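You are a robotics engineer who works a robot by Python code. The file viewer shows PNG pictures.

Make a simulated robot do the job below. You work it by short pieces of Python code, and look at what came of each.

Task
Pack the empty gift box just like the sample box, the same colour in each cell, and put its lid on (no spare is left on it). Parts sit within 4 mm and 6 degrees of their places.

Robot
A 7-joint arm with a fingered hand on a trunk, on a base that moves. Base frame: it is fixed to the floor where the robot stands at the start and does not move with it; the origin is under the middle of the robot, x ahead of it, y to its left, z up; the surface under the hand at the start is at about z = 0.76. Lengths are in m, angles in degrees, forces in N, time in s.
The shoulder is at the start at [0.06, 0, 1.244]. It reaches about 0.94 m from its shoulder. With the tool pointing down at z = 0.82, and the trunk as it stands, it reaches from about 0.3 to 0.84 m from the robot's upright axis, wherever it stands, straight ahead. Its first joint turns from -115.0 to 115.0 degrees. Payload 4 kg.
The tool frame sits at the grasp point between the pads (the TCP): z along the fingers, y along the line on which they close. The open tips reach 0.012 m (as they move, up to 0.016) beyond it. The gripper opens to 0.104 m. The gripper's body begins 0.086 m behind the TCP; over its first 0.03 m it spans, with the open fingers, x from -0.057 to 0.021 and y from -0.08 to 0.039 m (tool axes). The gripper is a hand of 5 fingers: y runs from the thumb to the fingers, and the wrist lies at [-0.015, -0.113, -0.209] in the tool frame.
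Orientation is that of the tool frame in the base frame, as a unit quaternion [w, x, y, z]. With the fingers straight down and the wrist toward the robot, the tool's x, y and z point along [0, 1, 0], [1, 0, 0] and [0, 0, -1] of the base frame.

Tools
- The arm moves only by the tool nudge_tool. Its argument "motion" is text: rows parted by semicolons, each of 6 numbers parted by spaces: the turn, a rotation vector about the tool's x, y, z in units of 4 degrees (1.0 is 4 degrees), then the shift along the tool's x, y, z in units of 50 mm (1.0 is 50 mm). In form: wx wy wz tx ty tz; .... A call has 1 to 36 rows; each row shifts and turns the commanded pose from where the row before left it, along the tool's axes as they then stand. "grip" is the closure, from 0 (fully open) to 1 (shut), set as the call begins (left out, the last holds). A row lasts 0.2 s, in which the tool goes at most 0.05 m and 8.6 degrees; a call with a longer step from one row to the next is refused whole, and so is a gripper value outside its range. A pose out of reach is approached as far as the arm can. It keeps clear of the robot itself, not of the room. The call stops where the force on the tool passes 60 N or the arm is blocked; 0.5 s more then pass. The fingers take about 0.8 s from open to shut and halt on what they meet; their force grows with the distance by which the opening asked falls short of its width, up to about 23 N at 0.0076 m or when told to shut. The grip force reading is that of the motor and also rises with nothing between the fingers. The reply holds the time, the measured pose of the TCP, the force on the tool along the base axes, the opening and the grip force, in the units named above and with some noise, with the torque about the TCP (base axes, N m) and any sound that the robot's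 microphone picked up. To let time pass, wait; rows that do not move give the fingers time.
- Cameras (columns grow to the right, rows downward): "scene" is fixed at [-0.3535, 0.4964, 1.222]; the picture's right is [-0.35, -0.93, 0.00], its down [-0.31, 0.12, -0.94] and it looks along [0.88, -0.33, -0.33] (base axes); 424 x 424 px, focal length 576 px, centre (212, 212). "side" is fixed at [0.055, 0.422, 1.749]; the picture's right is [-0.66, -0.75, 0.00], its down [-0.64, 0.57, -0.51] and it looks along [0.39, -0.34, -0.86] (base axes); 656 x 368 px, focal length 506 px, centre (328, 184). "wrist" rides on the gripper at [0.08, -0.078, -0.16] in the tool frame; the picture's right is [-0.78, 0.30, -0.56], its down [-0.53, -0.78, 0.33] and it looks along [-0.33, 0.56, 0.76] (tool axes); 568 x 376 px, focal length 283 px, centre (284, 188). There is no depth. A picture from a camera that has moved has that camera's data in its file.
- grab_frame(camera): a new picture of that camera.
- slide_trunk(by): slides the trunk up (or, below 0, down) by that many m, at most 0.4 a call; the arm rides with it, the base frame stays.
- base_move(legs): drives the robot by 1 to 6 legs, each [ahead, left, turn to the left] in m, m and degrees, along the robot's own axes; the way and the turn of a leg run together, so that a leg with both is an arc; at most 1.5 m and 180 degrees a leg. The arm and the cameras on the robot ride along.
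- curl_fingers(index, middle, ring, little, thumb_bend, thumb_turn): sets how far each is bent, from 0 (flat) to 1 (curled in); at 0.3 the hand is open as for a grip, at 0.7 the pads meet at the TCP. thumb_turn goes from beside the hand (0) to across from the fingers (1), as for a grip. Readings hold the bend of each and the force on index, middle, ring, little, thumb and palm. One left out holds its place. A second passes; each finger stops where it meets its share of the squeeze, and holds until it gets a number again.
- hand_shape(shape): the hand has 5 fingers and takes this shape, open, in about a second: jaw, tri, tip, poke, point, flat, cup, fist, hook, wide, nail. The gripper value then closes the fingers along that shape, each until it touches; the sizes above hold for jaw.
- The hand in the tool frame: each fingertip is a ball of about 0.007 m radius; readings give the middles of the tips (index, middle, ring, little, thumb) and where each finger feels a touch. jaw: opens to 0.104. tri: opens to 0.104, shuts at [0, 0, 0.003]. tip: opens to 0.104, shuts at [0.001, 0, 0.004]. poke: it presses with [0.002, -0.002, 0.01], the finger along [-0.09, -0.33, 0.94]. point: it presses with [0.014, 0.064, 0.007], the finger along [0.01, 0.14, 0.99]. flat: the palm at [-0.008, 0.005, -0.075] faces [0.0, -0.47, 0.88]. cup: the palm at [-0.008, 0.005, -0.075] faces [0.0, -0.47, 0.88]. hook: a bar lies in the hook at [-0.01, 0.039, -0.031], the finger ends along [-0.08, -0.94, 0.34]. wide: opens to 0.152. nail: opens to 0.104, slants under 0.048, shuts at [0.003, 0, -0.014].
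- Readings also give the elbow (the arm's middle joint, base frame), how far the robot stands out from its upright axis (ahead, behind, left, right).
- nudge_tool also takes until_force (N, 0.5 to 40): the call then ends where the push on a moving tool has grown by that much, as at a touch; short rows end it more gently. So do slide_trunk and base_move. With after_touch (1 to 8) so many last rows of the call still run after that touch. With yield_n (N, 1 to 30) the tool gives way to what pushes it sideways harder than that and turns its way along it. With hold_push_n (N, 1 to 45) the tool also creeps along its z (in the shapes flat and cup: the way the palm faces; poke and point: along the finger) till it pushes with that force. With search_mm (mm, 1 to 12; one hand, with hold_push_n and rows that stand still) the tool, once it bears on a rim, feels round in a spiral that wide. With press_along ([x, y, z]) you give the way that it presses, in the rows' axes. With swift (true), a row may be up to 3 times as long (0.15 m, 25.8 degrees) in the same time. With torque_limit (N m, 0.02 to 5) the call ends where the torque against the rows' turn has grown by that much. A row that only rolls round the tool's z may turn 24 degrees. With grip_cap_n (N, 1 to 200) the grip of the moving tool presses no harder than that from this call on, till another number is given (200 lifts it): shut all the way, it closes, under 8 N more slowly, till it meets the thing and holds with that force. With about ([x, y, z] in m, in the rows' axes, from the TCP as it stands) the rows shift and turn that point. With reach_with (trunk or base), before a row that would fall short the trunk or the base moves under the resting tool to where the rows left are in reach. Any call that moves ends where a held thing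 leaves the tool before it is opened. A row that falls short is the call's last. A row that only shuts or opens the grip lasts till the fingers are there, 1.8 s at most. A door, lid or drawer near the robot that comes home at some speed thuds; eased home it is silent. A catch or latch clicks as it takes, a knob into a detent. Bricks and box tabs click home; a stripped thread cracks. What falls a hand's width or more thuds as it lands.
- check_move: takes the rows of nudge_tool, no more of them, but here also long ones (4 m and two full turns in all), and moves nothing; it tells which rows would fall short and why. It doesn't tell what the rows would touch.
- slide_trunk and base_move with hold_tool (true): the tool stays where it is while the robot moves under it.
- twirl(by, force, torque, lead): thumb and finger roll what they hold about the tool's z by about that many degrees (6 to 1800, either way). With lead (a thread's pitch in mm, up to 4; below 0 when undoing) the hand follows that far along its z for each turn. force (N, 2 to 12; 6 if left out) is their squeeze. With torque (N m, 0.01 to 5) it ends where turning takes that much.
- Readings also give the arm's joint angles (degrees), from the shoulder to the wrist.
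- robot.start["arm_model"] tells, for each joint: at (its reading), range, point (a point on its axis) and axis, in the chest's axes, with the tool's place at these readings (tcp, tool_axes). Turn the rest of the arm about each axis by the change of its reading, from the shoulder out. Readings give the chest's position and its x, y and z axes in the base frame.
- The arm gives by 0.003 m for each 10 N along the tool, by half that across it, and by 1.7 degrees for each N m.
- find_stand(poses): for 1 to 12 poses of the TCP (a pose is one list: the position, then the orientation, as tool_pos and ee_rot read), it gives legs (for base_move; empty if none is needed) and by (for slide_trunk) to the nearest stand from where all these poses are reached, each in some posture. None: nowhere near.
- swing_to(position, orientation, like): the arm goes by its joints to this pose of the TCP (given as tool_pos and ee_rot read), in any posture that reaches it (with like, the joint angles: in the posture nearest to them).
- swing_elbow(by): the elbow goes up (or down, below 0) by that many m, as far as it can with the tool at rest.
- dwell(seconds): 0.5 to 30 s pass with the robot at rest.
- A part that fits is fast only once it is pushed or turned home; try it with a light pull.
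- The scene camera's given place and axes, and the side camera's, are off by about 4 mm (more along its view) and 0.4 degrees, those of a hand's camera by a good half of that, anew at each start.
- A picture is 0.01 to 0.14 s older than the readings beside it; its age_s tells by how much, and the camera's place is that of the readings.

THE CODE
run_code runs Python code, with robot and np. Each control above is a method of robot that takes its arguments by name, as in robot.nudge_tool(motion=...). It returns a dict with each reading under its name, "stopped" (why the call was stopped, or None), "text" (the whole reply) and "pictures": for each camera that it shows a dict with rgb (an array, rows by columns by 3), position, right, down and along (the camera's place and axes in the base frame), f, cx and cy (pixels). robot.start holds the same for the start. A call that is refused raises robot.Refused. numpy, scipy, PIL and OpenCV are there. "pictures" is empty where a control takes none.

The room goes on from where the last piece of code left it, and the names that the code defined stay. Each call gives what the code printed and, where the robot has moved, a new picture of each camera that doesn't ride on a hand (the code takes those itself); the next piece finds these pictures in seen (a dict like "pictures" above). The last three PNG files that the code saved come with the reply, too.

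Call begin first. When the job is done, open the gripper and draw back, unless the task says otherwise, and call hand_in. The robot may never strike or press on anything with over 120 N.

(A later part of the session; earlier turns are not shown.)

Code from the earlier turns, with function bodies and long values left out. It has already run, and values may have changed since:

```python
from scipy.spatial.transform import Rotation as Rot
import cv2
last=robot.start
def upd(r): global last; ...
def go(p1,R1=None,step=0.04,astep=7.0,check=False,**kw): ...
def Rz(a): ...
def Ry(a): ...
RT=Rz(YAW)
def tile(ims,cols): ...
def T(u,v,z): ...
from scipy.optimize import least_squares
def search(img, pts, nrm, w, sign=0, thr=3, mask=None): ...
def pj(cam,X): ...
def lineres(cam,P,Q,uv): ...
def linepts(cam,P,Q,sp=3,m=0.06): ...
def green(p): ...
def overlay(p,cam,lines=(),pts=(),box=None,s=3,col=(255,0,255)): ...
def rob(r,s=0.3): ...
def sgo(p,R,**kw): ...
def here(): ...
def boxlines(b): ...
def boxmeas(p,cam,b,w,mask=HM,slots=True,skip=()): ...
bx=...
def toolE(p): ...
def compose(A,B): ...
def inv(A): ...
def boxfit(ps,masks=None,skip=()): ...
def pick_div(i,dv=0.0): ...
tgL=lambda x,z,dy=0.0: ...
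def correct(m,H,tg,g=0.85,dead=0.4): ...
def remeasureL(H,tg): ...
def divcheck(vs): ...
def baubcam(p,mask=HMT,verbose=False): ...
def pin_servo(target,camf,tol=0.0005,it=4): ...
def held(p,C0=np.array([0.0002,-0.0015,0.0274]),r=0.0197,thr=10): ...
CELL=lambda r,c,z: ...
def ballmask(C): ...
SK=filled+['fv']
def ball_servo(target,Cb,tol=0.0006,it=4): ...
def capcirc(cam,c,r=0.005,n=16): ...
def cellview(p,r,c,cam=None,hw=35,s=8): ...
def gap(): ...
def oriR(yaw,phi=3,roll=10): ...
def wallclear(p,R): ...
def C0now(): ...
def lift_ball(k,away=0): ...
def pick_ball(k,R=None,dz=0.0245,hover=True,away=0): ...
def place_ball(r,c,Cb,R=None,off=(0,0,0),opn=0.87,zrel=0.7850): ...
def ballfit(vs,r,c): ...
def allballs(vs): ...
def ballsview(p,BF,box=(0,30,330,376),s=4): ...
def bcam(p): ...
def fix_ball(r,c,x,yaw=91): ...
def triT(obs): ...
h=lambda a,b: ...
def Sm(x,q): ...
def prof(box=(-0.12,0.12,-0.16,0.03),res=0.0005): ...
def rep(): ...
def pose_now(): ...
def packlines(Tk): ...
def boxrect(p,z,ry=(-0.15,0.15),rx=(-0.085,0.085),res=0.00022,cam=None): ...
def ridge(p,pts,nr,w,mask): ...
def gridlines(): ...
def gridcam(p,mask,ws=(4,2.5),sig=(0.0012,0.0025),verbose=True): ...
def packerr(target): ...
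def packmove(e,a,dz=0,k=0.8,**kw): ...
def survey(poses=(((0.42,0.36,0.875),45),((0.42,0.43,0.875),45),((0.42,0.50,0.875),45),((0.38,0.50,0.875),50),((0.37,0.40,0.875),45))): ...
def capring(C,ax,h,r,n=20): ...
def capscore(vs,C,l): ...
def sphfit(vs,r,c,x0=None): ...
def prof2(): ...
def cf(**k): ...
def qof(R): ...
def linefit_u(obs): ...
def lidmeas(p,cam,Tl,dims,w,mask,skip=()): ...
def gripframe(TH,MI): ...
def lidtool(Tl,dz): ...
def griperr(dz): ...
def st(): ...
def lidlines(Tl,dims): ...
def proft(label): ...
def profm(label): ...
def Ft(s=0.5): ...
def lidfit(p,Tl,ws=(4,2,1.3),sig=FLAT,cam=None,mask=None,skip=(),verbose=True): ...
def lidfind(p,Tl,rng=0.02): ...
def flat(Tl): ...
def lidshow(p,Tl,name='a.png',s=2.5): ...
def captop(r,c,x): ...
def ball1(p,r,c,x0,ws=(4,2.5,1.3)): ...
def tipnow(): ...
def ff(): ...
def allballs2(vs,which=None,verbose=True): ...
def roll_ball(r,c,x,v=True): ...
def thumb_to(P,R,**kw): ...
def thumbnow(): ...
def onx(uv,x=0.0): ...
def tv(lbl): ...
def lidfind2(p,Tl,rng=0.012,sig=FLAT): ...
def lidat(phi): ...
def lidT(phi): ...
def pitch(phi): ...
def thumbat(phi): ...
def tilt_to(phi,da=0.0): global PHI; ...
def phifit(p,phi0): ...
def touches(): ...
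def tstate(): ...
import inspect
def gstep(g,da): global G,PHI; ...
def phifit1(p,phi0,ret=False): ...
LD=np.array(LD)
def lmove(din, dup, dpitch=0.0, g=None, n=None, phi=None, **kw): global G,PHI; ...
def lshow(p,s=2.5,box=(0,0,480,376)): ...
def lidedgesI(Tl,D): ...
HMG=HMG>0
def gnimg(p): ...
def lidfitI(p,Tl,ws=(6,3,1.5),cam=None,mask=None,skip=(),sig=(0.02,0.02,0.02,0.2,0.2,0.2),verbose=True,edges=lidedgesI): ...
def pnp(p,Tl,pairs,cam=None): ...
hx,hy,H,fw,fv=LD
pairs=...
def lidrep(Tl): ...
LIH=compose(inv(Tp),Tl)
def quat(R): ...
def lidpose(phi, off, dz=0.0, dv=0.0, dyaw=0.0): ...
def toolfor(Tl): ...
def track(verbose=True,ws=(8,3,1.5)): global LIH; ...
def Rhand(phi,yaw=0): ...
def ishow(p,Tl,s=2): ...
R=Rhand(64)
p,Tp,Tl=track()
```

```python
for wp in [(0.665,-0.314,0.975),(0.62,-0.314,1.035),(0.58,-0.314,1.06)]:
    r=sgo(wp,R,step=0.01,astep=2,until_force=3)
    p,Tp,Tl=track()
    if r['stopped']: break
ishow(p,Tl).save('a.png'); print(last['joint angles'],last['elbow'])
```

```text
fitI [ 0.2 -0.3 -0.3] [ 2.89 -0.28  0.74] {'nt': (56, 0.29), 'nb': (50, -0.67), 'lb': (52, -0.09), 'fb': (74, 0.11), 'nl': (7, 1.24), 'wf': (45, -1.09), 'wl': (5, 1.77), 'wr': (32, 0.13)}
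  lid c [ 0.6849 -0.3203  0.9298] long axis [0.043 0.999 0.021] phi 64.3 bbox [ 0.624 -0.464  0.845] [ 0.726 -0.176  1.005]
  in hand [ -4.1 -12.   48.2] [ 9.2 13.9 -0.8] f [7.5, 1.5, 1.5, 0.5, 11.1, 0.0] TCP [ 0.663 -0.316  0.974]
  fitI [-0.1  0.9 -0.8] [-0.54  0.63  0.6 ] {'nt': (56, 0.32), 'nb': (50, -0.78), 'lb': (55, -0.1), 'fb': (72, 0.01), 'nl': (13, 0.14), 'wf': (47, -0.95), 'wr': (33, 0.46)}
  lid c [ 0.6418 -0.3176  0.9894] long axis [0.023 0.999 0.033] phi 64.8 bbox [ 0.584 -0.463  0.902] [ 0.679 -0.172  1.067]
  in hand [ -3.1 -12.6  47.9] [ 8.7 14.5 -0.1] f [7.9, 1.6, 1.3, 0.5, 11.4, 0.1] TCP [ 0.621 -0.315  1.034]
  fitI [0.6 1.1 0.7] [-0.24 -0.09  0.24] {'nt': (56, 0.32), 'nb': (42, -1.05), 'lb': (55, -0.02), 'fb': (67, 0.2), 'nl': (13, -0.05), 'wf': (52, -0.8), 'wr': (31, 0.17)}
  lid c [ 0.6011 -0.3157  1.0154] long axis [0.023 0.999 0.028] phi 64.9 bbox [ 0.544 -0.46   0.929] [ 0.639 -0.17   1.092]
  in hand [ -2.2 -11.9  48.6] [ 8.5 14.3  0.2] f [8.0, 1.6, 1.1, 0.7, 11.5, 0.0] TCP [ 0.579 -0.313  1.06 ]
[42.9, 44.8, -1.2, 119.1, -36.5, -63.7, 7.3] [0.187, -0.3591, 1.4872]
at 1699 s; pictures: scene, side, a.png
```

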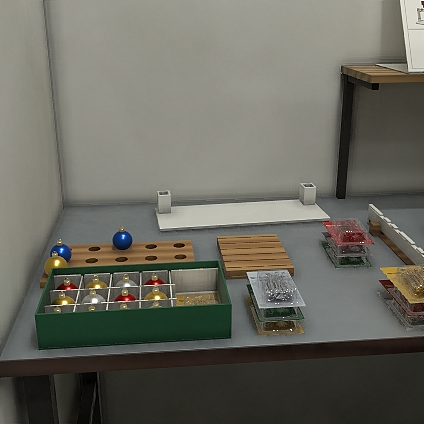

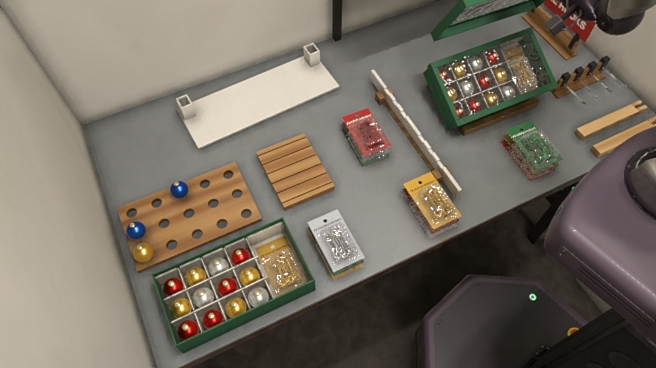

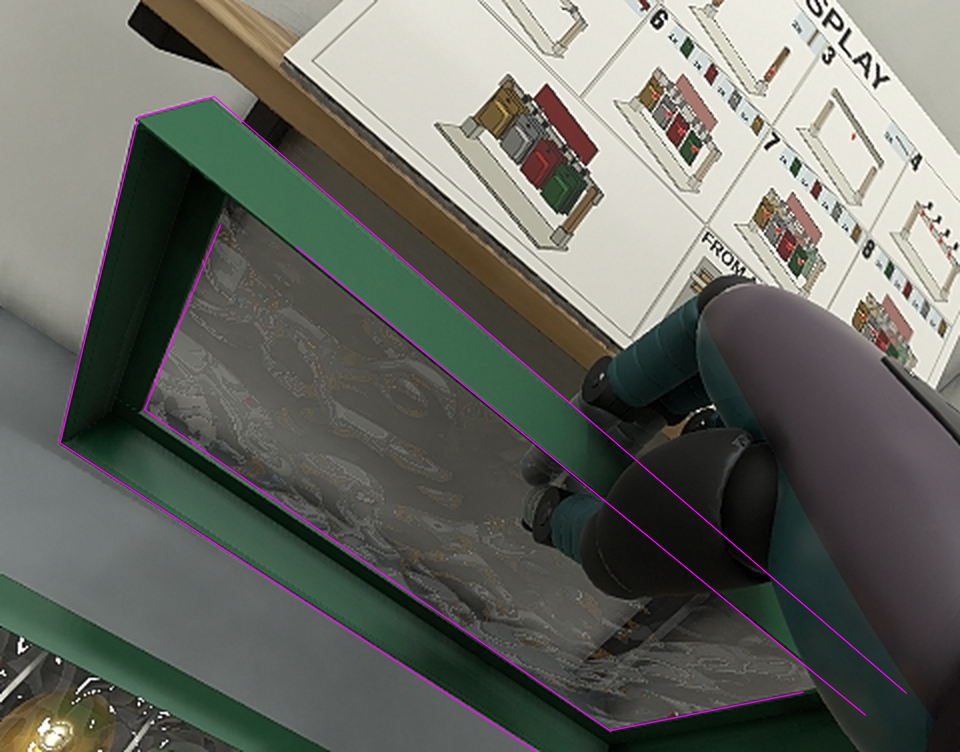

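```python
r=sgo((0.58,-0.05,1.06),R,step=0.015,astep=2)
p,Tp,Tl=track()
r=sgo((0.58,0.05,1.00),R,step=0.015,astep=2)
p,Tp,Tl=track(); print(last['text'])
am=robot.start['arm_model']; print(am)
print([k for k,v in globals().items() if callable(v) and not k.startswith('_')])
```

```text
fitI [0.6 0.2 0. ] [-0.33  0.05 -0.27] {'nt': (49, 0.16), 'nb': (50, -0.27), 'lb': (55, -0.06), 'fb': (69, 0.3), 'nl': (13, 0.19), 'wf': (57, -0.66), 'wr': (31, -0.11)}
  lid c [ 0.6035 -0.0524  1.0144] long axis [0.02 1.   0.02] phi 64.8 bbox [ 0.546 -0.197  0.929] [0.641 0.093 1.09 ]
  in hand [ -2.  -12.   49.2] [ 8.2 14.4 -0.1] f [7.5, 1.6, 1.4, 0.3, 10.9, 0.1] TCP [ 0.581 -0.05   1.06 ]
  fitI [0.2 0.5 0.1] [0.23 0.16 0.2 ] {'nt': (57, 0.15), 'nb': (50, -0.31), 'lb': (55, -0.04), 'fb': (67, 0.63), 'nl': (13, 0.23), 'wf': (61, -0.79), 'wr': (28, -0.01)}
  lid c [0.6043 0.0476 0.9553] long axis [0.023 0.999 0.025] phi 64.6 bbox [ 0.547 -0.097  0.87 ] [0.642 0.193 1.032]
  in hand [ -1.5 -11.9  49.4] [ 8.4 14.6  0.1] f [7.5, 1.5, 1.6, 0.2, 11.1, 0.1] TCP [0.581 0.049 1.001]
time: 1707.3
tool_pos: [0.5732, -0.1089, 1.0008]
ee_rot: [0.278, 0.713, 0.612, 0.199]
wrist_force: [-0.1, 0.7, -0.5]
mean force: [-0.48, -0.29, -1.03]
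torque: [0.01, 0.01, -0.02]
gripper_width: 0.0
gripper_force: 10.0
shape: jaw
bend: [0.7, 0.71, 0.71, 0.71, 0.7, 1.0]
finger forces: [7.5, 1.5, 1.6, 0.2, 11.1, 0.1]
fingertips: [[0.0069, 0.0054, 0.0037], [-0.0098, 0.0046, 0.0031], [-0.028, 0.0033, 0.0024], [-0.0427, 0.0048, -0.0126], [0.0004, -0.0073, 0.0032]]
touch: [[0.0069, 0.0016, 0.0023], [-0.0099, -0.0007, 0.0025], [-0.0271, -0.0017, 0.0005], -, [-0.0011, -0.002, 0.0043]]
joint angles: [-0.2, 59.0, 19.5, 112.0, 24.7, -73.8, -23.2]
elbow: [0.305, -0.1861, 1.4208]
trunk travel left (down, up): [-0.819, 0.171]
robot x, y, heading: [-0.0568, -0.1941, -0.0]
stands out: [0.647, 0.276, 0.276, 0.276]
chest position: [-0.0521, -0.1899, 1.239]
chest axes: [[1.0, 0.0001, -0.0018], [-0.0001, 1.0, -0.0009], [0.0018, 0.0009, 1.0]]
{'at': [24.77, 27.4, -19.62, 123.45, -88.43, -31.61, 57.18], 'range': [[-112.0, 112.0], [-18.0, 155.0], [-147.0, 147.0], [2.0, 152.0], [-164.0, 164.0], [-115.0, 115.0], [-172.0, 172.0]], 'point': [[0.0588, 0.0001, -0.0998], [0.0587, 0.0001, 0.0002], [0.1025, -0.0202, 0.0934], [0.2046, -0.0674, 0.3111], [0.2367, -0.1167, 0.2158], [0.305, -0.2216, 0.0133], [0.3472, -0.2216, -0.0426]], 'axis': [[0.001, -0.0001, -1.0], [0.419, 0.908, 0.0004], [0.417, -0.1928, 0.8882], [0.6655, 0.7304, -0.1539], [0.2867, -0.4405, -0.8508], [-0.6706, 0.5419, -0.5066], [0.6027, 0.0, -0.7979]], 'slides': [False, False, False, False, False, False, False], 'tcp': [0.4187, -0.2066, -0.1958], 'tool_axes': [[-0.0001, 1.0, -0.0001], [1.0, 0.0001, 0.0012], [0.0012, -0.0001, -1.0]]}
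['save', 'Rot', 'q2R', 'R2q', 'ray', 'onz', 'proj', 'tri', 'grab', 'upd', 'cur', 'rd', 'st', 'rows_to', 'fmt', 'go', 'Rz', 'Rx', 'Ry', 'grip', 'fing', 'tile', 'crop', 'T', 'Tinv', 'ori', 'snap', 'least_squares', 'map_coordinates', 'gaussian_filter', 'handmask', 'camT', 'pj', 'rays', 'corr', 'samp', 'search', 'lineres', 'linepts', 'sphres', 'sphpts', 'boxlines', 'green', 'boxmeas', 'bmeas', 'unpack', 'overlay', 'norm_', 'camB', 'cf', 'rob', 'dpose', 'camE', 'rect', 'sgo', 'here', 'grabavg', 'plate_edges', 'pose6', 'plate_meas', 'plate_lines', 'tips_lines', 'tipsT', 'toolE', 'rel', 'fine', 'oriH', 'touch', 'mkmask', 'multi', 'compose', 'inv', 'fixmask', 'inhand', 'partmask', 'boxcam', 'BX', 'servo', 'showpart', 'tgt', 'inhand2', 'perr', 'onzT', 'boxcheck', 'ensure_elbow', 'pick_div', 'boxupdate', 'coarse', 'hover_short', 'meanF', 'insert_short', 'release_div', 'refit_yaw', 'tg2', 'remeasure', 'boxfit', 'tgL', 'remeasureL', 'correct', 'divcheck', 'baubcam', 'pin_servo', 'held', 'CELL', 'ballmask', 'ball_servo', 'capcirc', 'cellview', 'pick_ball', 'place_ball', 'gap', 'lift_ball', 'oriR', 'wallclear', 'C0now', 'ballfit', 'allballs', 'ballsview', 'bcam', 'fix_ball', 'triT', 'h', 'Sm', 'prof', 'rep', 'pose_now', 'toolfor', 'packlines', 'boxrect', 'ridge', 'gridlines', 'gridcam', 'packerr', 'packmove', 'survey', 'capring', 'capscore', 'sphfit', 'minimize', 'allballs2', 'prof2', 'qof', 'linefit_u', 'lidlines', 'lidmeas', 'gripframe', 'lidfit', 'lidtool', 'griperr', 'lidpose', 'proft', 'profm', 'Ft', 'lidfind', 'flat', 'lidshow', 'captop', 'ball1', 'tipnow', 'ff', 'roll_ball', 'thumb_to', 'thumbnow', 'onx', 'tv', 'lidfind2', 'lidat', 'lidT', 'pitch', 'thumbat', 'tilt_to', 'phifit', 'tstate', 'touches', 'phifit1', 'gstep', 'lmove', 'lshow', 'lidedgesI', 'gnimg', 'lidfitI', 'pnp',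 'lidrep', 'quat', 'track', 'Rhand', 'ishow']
at 1707 s; pictures: scene, side
```

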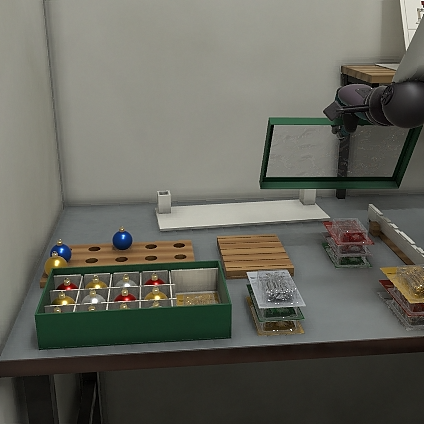

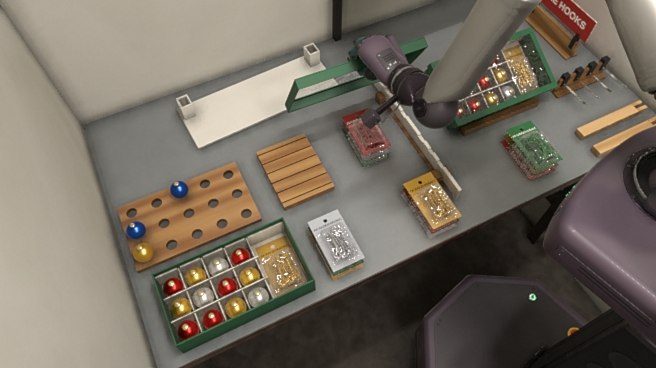

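```python
AT=np.array(am['at']); PT=np.array(am['point']); AX=np.array(am['axis']); AX=AX/np.linalg.norm(AX,axis=1,keepdims=True); RG=np.array(am['range'])
R00=np.array(am['tool_axes']).T; P00=np.array(am['tcp'])
def fk(q):
    R=np.eye(3); t=np.zeros(3); pts=[]
    for i in range(7):
        pts.append(R@PT[i]+t)
        Ri=Rot.from_rotvec(AX[i]*np.radians(q[i]-AT[i])).as_matrix(); t=t+R@(PT[i]-Ri@PT[i]); R=R@Ri
    return R@P00+t,R@R00,np.array(pts)
q0=np.array(last['joint angles']); a,b,c=fk(q0); print(a+last['chest position'],last['tool_pos'],c[3]+last['chest position'],last['elbow'])
def ik(P,R,q,wc=0.02):
    mid=RG.mean(1); hw=(RG[:,1]-RG[:,0])/2
    def f(x):
        a,b,_=fk(x); return np.concatenate([(a-P)*1000,Rot.from_matrix(b@R.T).as_rotvec()*300,wc*20*((x-mid)/hw)**3,0.002*(x-q)])
    s=least_squares(f,np.clip(q,RG[:,0]+.1,RG[:,1]-.1),bounds=(RG[:,0],RG[:,1])); return s.x,np.abs(s.fun[:6]).max()
def evalstand(bu,bv,dz,hd=0,phis=(60,45,30,15,0,-9),show=True):
    C=RT@np.array([bu,bv,0])+np.array([0,0,1.244+dz]); Rb=Rz(hd); q=q0.copy(); out=[]
    for phi in phis:
        Tt=toolfor(lidpose(phi,0.04)); q,e=ik(Rb.T@(RT@Tt[0]-C),Rb.T@RT@Tt[1],q)
        el=RT.T@(Rb@fk(q)[2][3]+C); m=np.minimum(q-RG[:,0],RG[:,1]-q).min(); out.append((e,m))
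        if show: print('  ',phi,'e %.1f'%e,q.round(0),'margin %.0f'%m,'elbow',el.round(2))
    return out
for s in [(0,0,-0.3),(0,0,-0.4),(-0.1,0,-0.35),(-0.2,0.1,-0.3),(-0.3,0.15,-0.3),(-0.15,0,-0.45),(0,-0.1,-0.4)]:
    print(s); evalstand(*s)
```

```text
[ 0.5714 -0.1084  1.0021] [0.5732, -0.1089, 1.0008] [ 0.3064 -0.1889  1.4198] [0.305, -0.1861, 1.4208]
(0, 0, -0.3)
   60 e 0.0 [-47.  26.  23. 112.  81. -82. -51.] margin 33 elbow [0.12 0.15 1.26]
   45 e 0.0 [-73.  34.   0. 114.  80. -91. -38.] margin 24 elbow [0.06 0.21 1.23]
   30 e 0.0 [-88.  49. -15. 112.  84. -99. -28.] margin 16 elbow [-0.01  0.27  1.17]
   15 e 0.0 [ -98.   67.  -26.  106.   92. -103.  -22.] margin 12 elbow [-0.07  0.31  1.08]
   0 e 0.0 [-104.   87.  -35.   97.  102. -106.  -21.] margin 8 elbow [-0.11  0.32  0.96]
   -9 e 0.0 [-105.   99.  -42.   90.  108. -107.  -22.] margin 7 elbow [-0.12  0.31  0.89]
(0, 0, -0.4)
   60 e 0.0 [-35.  16.  37. 106.  84. -82. -67.] margin 33 elbow [0.12 0.09 1.18]
   45 e 0.0 [-63.  21.  12. 112.  78. -92. -54.] margin 23 elbow [0.08 0.14 1.17]
   30 e 0.0 [ -83.   32.   -8.  114.   76. -101.  -42.] margin 14 elbow [0.03 0.2  1.14]
   15 e 0.0 [ -96.   49.  -25.  112.   81. -105.  -31.] margin 10 elbow [-0.04  0.26  1.07]
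   0 e 0.0 [-104.   70.  -38.  107.   91. -106.  -24.] margin 8 elbow [-0.11  0.3   0.96]
   -9 e 0.0 [-107.   84.  -45.  102.   98. -105.  -22.] margin 5 elbow [-0.13  0.31  0.88]
(-0.1, 0, -0.35)
   60 e 0.0 [-27.  24.  32. 105.  73. -72. -61.] margin 42 elbow [0.06 0.11 1.21]
   45 e 0.0 [-54.  29.   5. 110.  67. -82. -45.] margin 33 elbow [0.02 0.17 1.2 ]
   30 e 0.0 [-76.  42. -18. 112.  70. -91. -31.] margin 24 elbow [-0.05  0.25  1.15]
   15 e 0.0 [-89.  62. -34. 108.  80. -94. -20.] margin 21 elbow [-0.12  0.32  1.06]
   0 e 0.0 [-95.  85. -45.  99.  94. -96. -15.] margin 17 elbow [-0.17  0.34  0.93]
   -9 e 0.0 [-97.  99. -52.  92. 103. -96. -16.] margin 15 elbow [-0.17  0.34  0.84]
(-0.2, 0.1, -0.3)
   60 e 0.0 [ -8.  26.  29. 113.  54. -60. -48.] margin 39 elbow [-0.01  0.18  1.26]
   45 e 0.0 [-34.  32.   4. 120.  47. -78. -29.] margin 32 elbow [-0.03  0.26  1.24]
   30 e 0.0 [-67.  51. -30. 120.  59. -85.  -7.] margin 30 elbow [-0.11  0.39  1.16]
   15 e 0.0 [-81.  78. -44. 113.  79. -85.   5.] margin 30 elbow [-0.18  0.46  1.02]
   0 e 0.0 [-85. 101. -51. 101.  98. -88.   4.] margin 27 elbow [-0.21  0.45  0.88]
   -9 e 0.0 [-85. 113. -56.  92. 108. -91.   0.] margin 24 elbow [-0.2   0.43  0.81]
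(-0.3, 0.15, -0.3)
   60 e 0.0 [  0.  30.  23. 105.  42. -48. -44.] margin 47 elbow [-0.07  0.21  1.25]
   45 e 0.0 [-13.  35.  10. 113.  31. -71. -28.] margin 39 elbow [-0.07  0.26  1.23]
   30 e 0.0 [-48.  53. -30. 114.  42. -83.  -2.] margin 32 elbow [-0.12  0.42  1.16]
   15 e 0.0 [-68.  85. -53. 107.  71. -79.  15.] margin 36 elbow [-0.21  0.51  0.97]
   0 e 0.0 [-71. 108. -60.  95.  95. -81.  12.] margin 34 elbow [-0.22  0.5   0.83]
   -9 e 0.0 [-68. 118. -65.  85. 106. -87.   7.] margin 28 elbow [-0.21  0.47  0.78]
(-0.15, 0, -0.45)
   60 e 0.0 [-12.  22.  44.  92.  76. -67. -80.] margin 40 elbow [0.02 0.08 1.12]
   45 e 0.0 [-30.  22.  27. 103.  63. -76. -62.] margin 39 elbow [-0.    0.11  1.12]
   30 e 0.0 [-57.  28.  -4. 108.  57. -87. -46.] margin 28 elbow [-0.05  0.17  1.1 ]
   15 e 0.0 [-79.  45. -32. 109.  63. -93. -29.] margin 22 elbow [-0.11  0.26  1.04]
   0 e 0.0 [-90.  71. -52. 104.  79. -91. -16.] margin 22 elbow [-0.18  0.33  0.91]
   -9 e 0.0 [-93.  89. -61.  98.  92. -89. -13.] margin 19 elbow [-0.2   0.35  0.8 ]
(0, -0.1, -0.4)
   60 e 0.0 [-51.  30.  25.  86.  84. -84. -73.] margin 31 elbow [0.13 0.08 1.15]
   45 e 0.0 [-70.  34.   4.  91.  79. -89. -62.] margin 26 elbow [0.07 0.11 1.14]
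   30 e 0.0 [-83.  43. -11.  93.  76. -96. -52.] margin 19 elbow [0.02 0.15 1.1 ]
   15 e 0.0 [ -94.   57.  -26.   92.   79. -101.  -44.] margin 14 elbow [-0.04  0.19  1.03]
   0 e 0.0 [-101.   76.  -41.   87.   88. -102.  -38.] margin 11 elbow [-0.09  0.22  0.93]
   -9 e 0.0 [-103.   89.  -51.   82.   96. -101.  -38.] margin 9 elbow [-0.11  0.22  0.85]
at 1707 s; pictures: none, as the robot has not moved
```

```python
mv=RT@np.array([-0.10,0.20,0]); r=upd(robot.base_move(legs=[[mv[0],mv[1],0]])); print(r['stopped'],r['robot x, y, heading'] if 'robot x, y, heading' in r else r['text'])
p,Tp,Tl=track(); ishow(p,Tl).save('a.png'); print(last['joint angles'])
```

```text
None [-0.0976, 0.0273, 0.2]
  fitI [0.6 0.4 0.1] [ 0.14  0.36 -0.07] {'nt': (57, 0.24), 'nb': (50, -0.49), 'lb': (56, -0.04), 'fb': (42, 0.26), 'nl': (12, 0.14), 'wf': (62, -0.47), 'wr': (31, 0.13)}
  lid c [0.5044 0.2478 0.9555] long axis [0.021 0.999 0.029] phi 65.0 bbox [0.447 0.103 0.869] [0.541 0.393 1.033]
  in hand [ -1.1 -11.9  50. ] [ 8.5 14.9  0.1] f [7.4, 1.4, 1.8, 0.2, 10.6, 0.1] TCP [0.481 0.249 1.001]
[-0.1, 58.9, 19.5, 112.1, 24.3, -73.7, -22.9]
at 1710 s; pictures: scene, side, a.png
```

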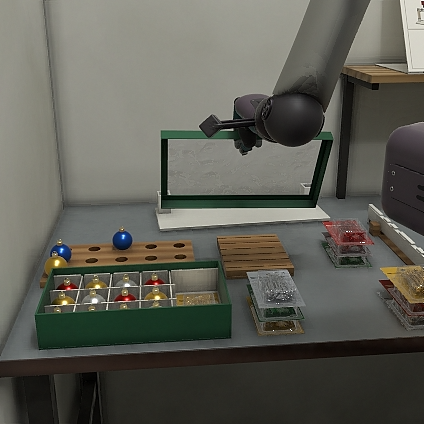

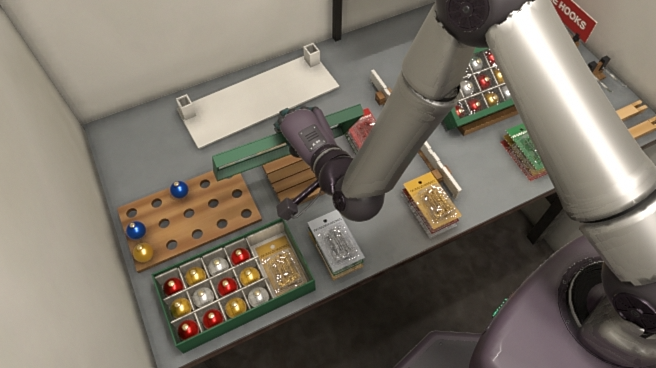

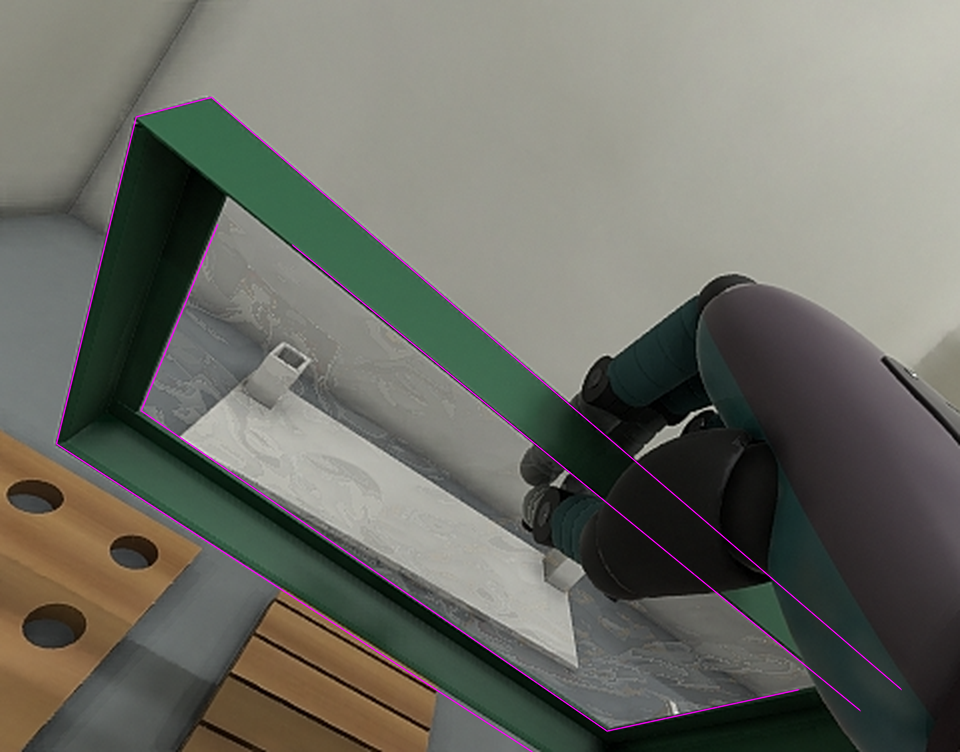

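```python
r=upd(robot.slide_trunk(by=-0.30,hold_tool=True)); print(r['stopped'],last['joint angles'],last['elbow'],last['chest position'])
p,Tp,Tl=track()
Tt=toolfor(lidpose(55,0.04,dz=0.05)); print(Tt[0])
r=sgo(Tt[0],RT@Tt[1],step=0.015,astep=2)
p,Tp,Tl=track(); ishow(p,Tl).save('a.png'); print(last['joint angles'],last['elbow'])
```

```text
None [4.5, 12.6, 24.8, 111.9, 58.3, -36.5, -53.8] [0.0401, 0.0202, 1.2831] [-0.0968, 0.0276, 0.9396]
  fitI [ 0.1 -0.  -0.3] [-0.17  0.13  0.06] {'nt': (57, 0.21), 'nb': (50, -0.52), 'lb': (56, -0.04), 'fb': (49, 0.16), 'nl': (12, 0.15), 'wf': (64, -0.41), 'wr': (31, 0.25)}
  lid c [0.5039 0.248  0.9553] long axis [0.017 0.999 0.028] phi 65.1 bbox [0.448 0.103 0.869] [0.54  0.394 1.032]
  in hand [ -1.1 -12.2  50. ] [ 8.4 15.   0.1] f [7.0, 1.3, 1.6, 0.1, 10.2, 0.0] TCP [0.481 0.249 1.001]
[0.3209 0.4351 0.9874]
  fitI [-0.4 -0.3 -0.1] [-0.2  -0.27  0.21] {'nt': (57, 0.13), 'nb': (50, -0.22), 'lb': (56, -0.03), 'fb': (65, 0.71), 'nl': (13, 0.13), 'wf': (56, -0.72), 'wr': (27, -0.06)}
  lid c [0.3513 0.4327 0.9469] long axis [-0.021  1.    -0.001] phi 54.6 bbox [0.284 0.288 0.868] [0.401 0.577 1.013]
  in hand [ -1.4 -12.2  49.5] [ 8.2 14.8  0.4] f [7.0, 1.2, 1.6, 0.1, 10.1, 0.1] TCP [0.321 0.435 0.988]
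[-26.4, 26.2, 35.2, 107.9, 67.1, -79.9, -57.4] [0.102, 0.093, 1.2541]
at 1720 s; pictures: scene, side, a.png
```

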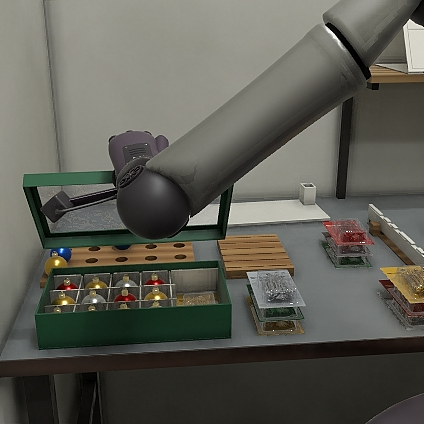

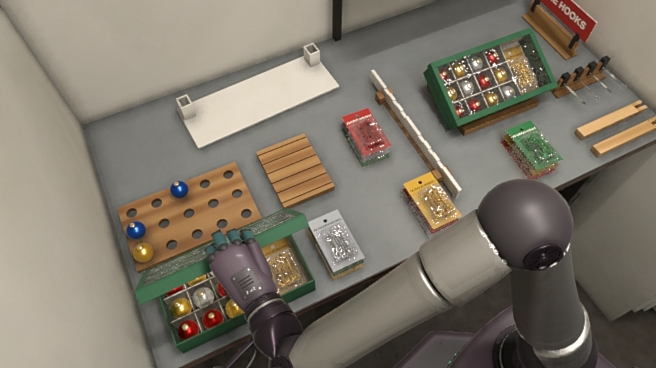

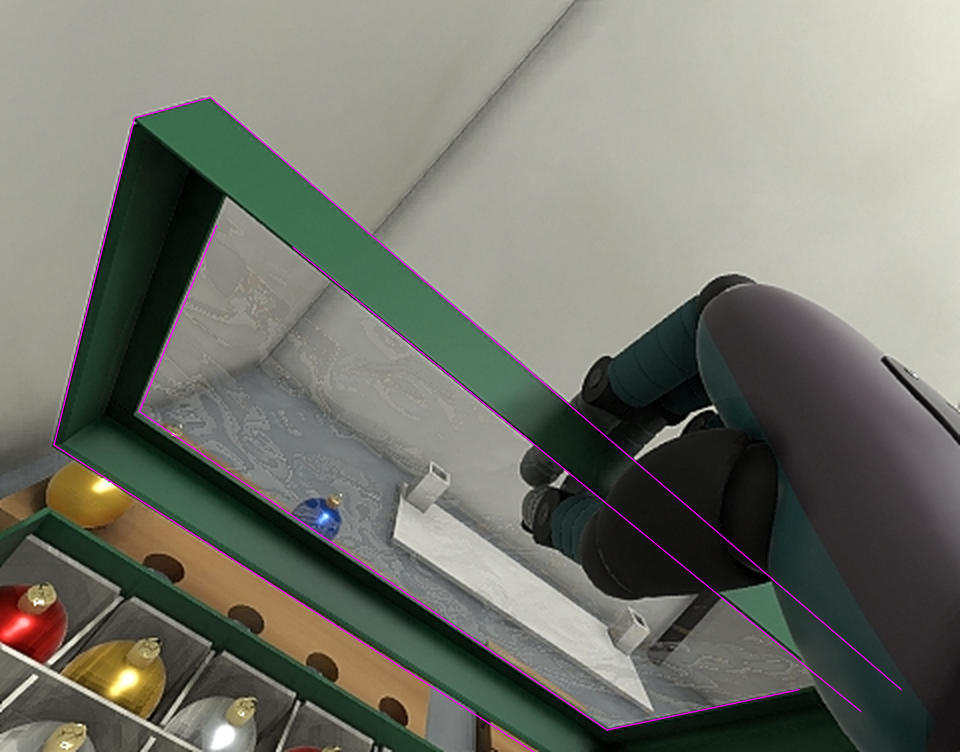

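```python
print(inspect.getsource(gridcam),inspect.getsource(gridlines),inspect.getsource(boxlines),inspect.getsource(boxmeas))
for phi,dz in ((42,0.035),(30,0.025)):
    Tt=toolfor(lidpose(phi,0.04,dz=dz))
    r=sgo(Tt[0],RT@Tt[1],step=0.015,astep=2.5)
    p,Tp,Tl=track(); print(last['joint angles'],last['elbow'])
ishow(p,Tl).save('a.png')
```

```text
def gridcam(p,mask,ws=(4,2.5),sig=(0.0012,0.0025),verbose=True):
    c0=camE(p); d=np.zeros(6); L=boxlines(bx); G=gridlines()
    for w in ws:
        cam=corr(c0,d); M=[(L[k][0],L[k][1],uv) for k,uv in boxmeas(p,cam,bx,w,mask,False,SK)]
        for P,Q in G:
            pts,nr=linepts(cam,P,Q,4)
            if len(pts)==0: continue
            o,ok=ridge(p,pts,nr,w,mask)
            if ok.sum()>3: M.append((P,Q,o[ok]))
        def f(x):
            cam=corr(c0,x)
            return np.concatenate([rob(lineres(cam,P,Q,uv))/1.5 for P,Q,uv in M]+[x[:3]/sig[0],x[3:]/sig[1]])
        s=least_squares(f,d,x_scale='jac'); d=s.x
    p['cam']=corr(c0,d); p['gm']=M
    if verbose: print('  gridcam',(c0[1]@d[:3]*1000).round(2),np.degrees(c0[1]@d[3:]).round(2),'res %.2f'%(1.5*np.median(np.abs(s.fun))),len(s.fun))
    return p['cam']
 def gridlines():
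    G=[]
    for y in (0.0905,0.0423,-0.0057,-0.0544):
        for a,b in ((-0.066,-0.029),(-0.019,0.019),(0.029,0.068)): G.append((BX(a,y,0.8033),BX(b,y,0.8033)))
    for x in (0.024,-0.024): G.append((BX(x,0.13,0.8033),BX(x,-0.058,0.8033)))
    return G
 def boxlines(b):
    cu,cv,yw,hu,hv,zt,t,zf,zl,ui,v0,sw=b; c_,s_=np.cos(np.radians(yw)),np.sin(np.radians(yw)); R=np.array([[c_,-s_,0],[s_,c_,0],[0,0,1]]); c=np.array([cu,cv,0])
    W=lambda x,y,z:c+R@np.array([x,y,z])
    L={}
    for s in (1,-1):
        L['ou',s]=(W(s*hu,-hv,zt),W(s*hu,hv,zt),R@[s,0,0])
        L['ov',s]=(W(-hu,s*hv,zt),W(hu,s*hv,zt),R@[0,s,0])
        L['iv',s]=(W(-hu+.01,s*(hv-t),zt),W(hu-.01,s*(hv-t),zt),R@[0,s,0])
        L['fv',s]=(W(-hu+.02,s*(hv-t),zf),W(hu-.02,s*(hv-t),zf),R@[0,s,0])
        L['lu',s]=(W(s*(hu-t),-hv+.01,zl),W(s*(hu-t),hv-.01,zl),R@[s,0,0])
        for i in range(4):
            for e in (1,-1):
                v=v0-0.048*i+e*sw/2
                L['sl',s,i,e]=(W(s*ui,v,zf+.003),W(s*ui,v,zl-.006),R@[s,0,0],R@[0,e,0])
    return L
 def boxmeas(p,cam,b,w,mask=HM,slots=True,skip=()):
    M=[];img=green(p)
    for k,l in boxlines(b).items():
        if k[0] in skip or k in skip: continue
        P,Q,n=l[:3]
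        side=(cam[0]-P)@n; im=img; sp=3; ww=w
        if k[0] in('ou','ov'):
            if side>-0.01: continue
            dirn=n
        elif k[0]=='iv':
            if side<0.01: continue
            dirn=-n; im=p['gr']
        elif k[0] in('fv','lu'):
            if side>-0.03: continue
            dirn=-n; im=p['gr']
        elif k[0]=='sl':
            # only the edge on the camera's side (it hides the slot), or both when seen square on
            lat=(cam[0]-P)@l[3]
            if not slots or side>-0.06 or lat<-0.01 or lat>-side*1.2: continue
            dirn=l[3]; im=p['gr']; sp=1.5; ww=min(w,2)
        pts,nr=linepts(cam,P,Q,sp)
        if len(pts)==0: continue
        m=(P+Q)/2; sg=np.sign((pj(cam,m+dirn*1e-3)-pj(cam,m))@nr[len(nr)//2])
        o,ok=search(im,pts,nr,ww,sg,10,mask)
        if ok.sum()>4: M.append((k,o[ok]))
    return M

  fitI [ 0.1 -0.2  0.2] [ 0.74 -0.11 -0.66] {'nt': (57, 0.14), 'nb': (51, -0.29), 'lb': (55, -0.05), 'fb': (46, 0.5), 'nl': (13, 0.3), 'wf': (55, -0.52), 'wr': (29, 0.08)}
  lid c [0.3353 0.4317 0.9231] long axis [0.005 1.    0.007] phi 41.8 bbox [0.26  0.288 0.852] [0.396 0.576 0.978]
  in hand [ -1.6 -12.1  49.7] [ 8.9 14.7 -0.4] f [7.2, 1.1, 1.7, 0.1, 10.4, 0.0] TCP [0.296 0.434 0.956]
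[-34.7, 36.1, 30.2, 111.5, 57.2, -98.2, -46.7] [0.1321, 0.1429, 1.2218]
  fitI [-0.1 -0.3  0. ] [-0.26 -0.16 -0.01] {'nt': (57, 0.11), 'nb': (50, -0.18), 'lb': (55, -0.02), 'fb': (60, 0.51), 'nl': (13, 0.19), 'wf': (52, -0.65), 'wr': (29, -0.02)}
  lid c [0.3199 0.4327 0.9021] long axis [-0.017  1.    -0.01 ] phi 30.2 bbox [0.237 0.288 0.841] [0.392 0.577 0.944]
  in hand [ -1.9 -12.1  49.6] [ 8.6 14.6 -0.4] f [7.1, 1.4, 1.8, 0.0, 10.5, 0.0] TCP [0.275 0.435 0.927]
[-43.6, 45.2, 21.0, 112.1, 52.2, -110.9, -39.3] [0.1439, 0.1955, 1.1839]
at 1724 s; pictures: scene, side, a.png
```

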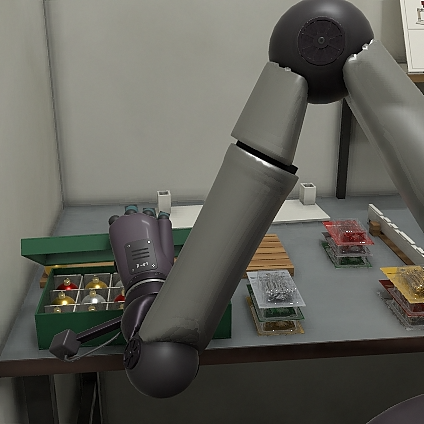

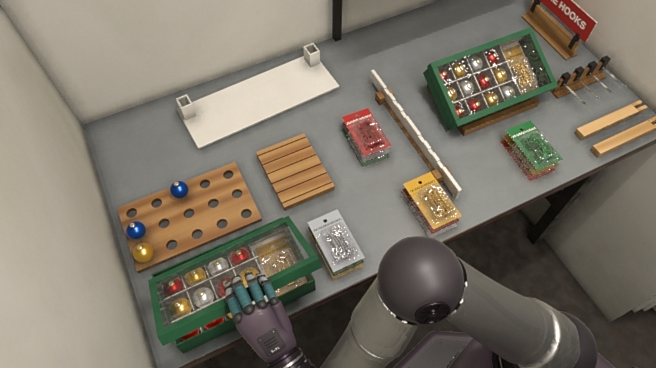

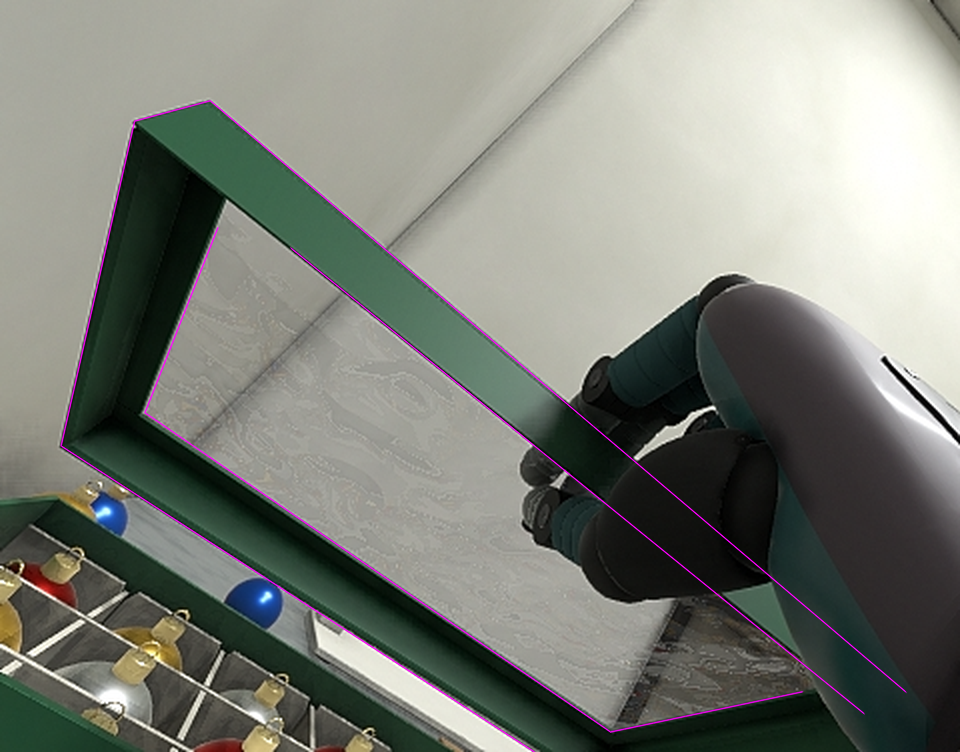

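```python
def lidmask(p,Tl,cam=None,grow=4):
    cam=cam or p['cam']; cs=np.array([Tl[0]+Tl[1]@[a*LD[0],b*LD[1],c] for a in(-1,1) for b in(-1,1) for c in(0,-LD[2])])
    m=np.zeros((376,568),np.uint8); cv2.fillConvexPoly(m,cv2.convexHull(pj(cam,cs).astype(np.float32)).astype(np.int32),1)
    return (cv2.dilate(m,np.ones((2*grow+1,2*grow+1),np.uint8))>0)|HMG
def lidinbox(Tl,verbose=True):
    Rb=Rz(bx[2]); c=np.array([bx[0],bx[1],bx[5]]); o={}
    for nm,(a,b) in dict(FL=(1,1),FR=(1,-1),NL=(-1,1),NR=(-1,-1)).items():
        X=Rb.T@(Tl[0]+Tl[1]@[a*LD[0],b*LD[1],-LD[2]]-c); o[nm]=((X-[a*LD[0],b*LD[1],0])*1000).round(1)
    if verbose: print('  lower corners vs seated (u,v; z over rim)',{k:list(v) for k,v in o.items()})
    return o
def boxov(p,cam,Tl,box=(0,200,330,376),s=4):
    L=[v[:2] for k,v in boxlines(bx).items() if k[0] in('ou','ov','iv','lu')]+gridlines()+[v[:2] for v in lidedgesI(Tl,LD).values()]
    return overlay(p,cam,L,box=box,s=s)
print(SK)
lidinbox(Tl)
c0=p['cam']; cam=gridcam(p,lidmask(p,Tl)); Tl2=compose(toolE(p),LIH); lidinbox(Tl2)
tile([boxov(p,c0,Tl),boxov(p,cam,Tl2)],1).save('a.png')
for phi,dz in ((20,0.01),(10,0.005),(0,0.005),(-9,0.005)):
    Tt=toolfor(lidpose(phi,0.04,dz=dz)); print(phi,go(T(*Tt[0]),RT@Tt[1],astep=2,check=True)[:300])
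```

```text
[('sl', 1, 0, 1), ('sl', 1, 0, -1), ('sl', 1, 1, 1), ('sl', 1, 1, -1), ('sl', 1, 2, 1), ('sl', 1, 2, -1), ('sl', 1, 3, 1), ('sl', 1, 3, -1), ('sl', -1, 0, 1), ('sl', -1, 0, -1), ('sl', -1, 1, 1), ('sl', -1, 1, -1), ('sl', -1, 2, 1), ('sl', -1, 2, -1), ('sl', -1, 3, 1), ('sl', -1, 3, -1), 'fv']
  lower corners vs seated (u,v; z over rim) {'FL': [np.float64(-41.7), np.float64(-0.8), np.float64(23.6)], 'FR': [np.float64(-41.0), np.float64(-0.8), np.float64(26.5)], 'NL': [np.float64(-19.9), np.float64(-0.3), np.float64(104.6)], 'NR': [np.float64(-19.1), np.float64(-0.3), np.float64(107.4)]}
  gridcam [ 0.45 -0.37  0.25] [-0.01  0.11 -0.03] res 0.29 232
  lower corners vs seated (u,v; z over rim) {'FL': [np.float64(-41.3), np.float64(-1.3), np.float64(23.3)], 'FR': [np.float64(-40.7), np.float64(-1.3), np.float64(26.2)], 'NL': [np.float64(-19.3), np.float64(-0.8), np.float64(104.5)], 'NR': [np.float64(-18.7), np.float64(-0.8), np.float64(107.4)]}
20 every row is in reach
fingertips at the last pose, as now bent (base frame): [[0.378, 0.355, 0.896], [0.373, 0.339, 0.898], [0.367, 0.321, 0.898], [0.351, 0.311, 0.904], [0.374, 0.347, 0.885]]
10 every row is in reach
fingertips at the last pose, as now bent (base frame): [[0.368, 0.358, 0.87], [0.363, 0.342, 0.873], [0.357, 0.324, 0.872], [0.34, 0.314, 0.876], [0.366, 0.349, 0.859]]
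0 every row is in reach
fingertips at the last pose, as now bent (base frame): [[0.362, 0.359, 0.848], [0.357, 0.343, 0.85], [0.351, 0.326, 0.85], [0.333, 0.315, 0.851], [0.362, 0.35, 0.837]]
-9 every row is in reach
fingertips at the last pose, as now bent (base frame): [[0.36, 0.36, 0.828], [0.354, 0.344, 0.83], [0.348, 0.327, 0.829], [0.33, 0.316, 0.828], [0.361, 0.351, 0.818]]
at 1724 s; pictures: scene, side, a.png
```

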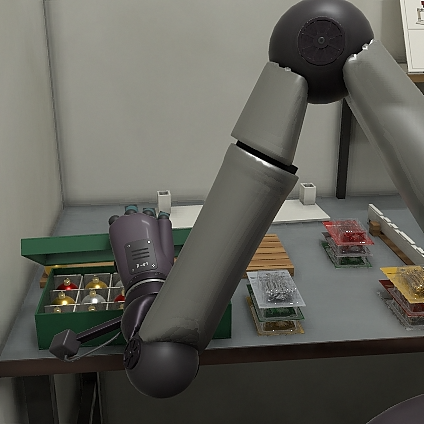

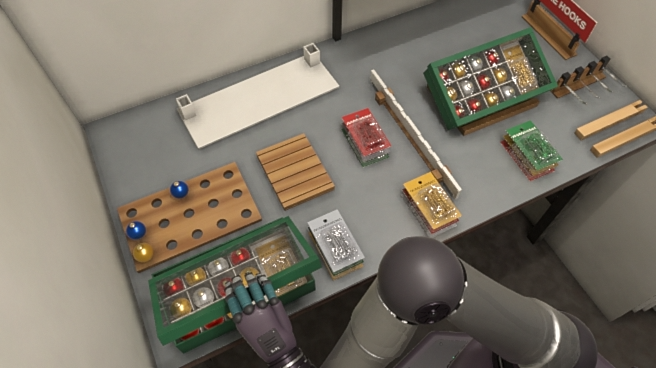

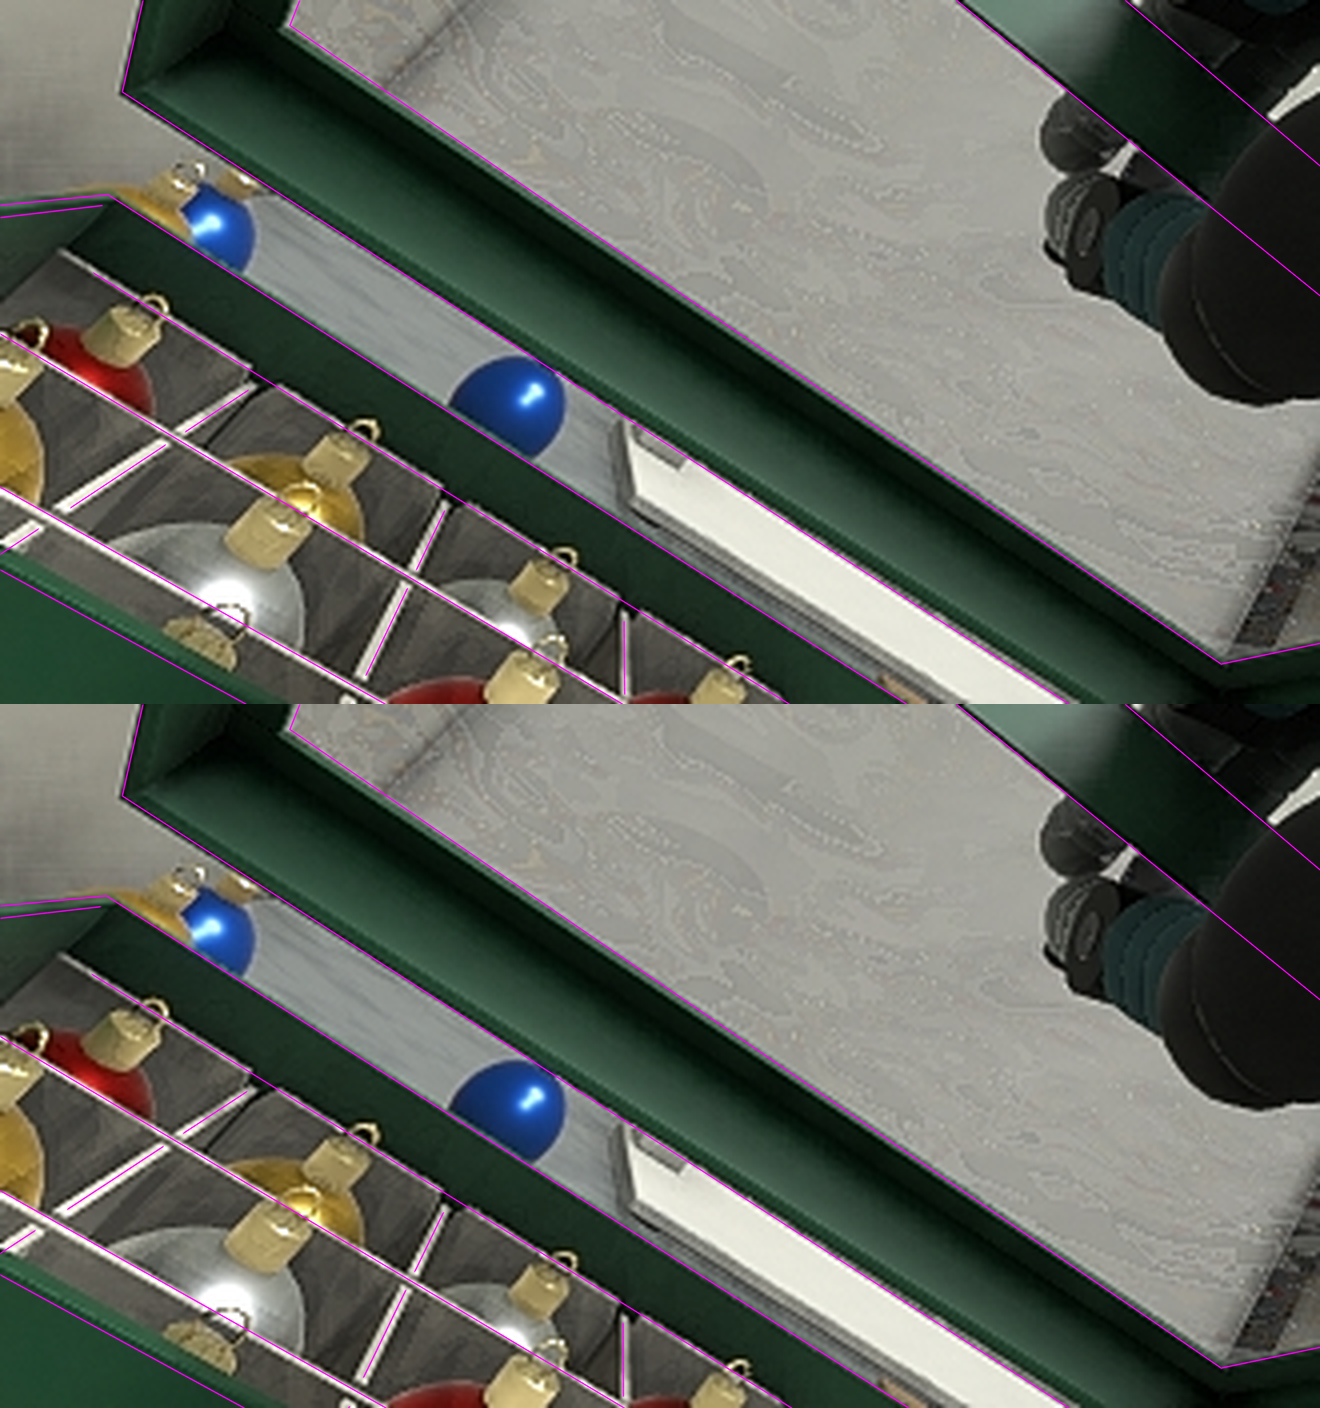

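```python
OFF=0.044
def lidinbox(Tl,verbose=True):
    Rb=Rz(bx[2]); c=np.array([bx[0],bx[1],bx[5]]); o={}
    for nm,(a,b) in dict(FL=(1,1),FR=(1,-1),NL=(-1,1),NR=(-1,-1)).items():
        X=Rb.T@(Tl[0]+Tl[1]@[a*LD[0],b*LD[1],-LD[2]]-c); o[nm]=((X-[a*LD[0],b*LD[1],0])*1000).round(1)
    if verbose: print('  corners',{k:v.tolist() for k,v in o.items()})
    return o
for phi,dz in ((21,0.022),(13,0.02)):
    Tt=toolfor(lidpose(phi,OFF,dz=dz))
    r=sgo(Tt[0],RT@Tt[1],step=0.01,astep=1.5)
    p,Tp,Tl=track(); lidinbox(Tl); print(last['joint angles'],last['elbow'])
L=[v[:2] for k,v in boxlines(bx).items() if k[0] in('ou','ov')]+[v[:2] for v in lidedgesI(Tl,LD).values()]
overlay(p,p['cam'],L,box=(0,0,480,376),s=2.5).save('a.png')
```

```text
fitI [0.2 0.1 0.1] [ 0.02  0.07 -0.06] {'nt': (56, 0.09), 'nb': (50, -0.23), 'lb': (55, -0.02), 'fb': (56, 0.52), 'nl': (13, 0.14), 'wf': (51, -0.67), 'wr': (27, -0.0)}
  lid c [0.3113 0.4342 0.8887] long axis [-0.011  1.     0.   ] phi 21.0 bbox [0.227 0.29  0.839] [0.388 0.579 0.918]
  in hand [ -1.8 -12.   49.8] [ 8.6 14.6 -0.4] f [7.1, 1.3, 1.9, 0.1, 10.7, 0.0] TCP [0.263 0.436 0.906]
  corners {'FL': [-40.6, 1.1, 21.9], 'FR': [-41.6, 1.1, 21.7], 'NL': [-29.9, 1.6, 79.5], 'NR': [-31.0, 1.6, 79.3]}
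[-57.6, 52.6, 4.7, 109.1, 58.0, -115.1, -29.8] [0.1124, 0.2624, 1.1519]
  fitI [-0.1 -0.1 -0.1] [-0.   -0.   -0.01] {'nt': (54, 0.02), 'nb': (50, -0.15), 'lb': (55, 0.0), 'fb': (55, 0.57), 'nl': (13, 0.1), 'wf': (52, -0.6), 'wr': (26, -0.09)}
  lid c [0.3016 0.4319 0.8785] long axis [-0.016  1.    -0.002] phi 13.0 bbox [0.216 0.287 0.839] [0.382 0.577 0.897]
  in hand [ -1.9 -12.1  49.7] [ 8.6 14.6 -0.5] f [7.2, 1.3, 1.9, 0.0, 10.6, 0.0] TCP [0.252 0.433 0.889]
  corners {'FL': [-44.8, -0.8, 21.2], 'FR': [-44.4, -0.8, 21.6], 'NL': [-40.7, -1.0, 57.3], 'NR': [-40.3, -1.0, 57.8]}
[-69.7, 60.8, -10.0, 106.2, 66.7, -115.3, -21.7] [0.0697, 0.3126, 1.1084]
at 1729 s; pictures: scene, side, a.png
```

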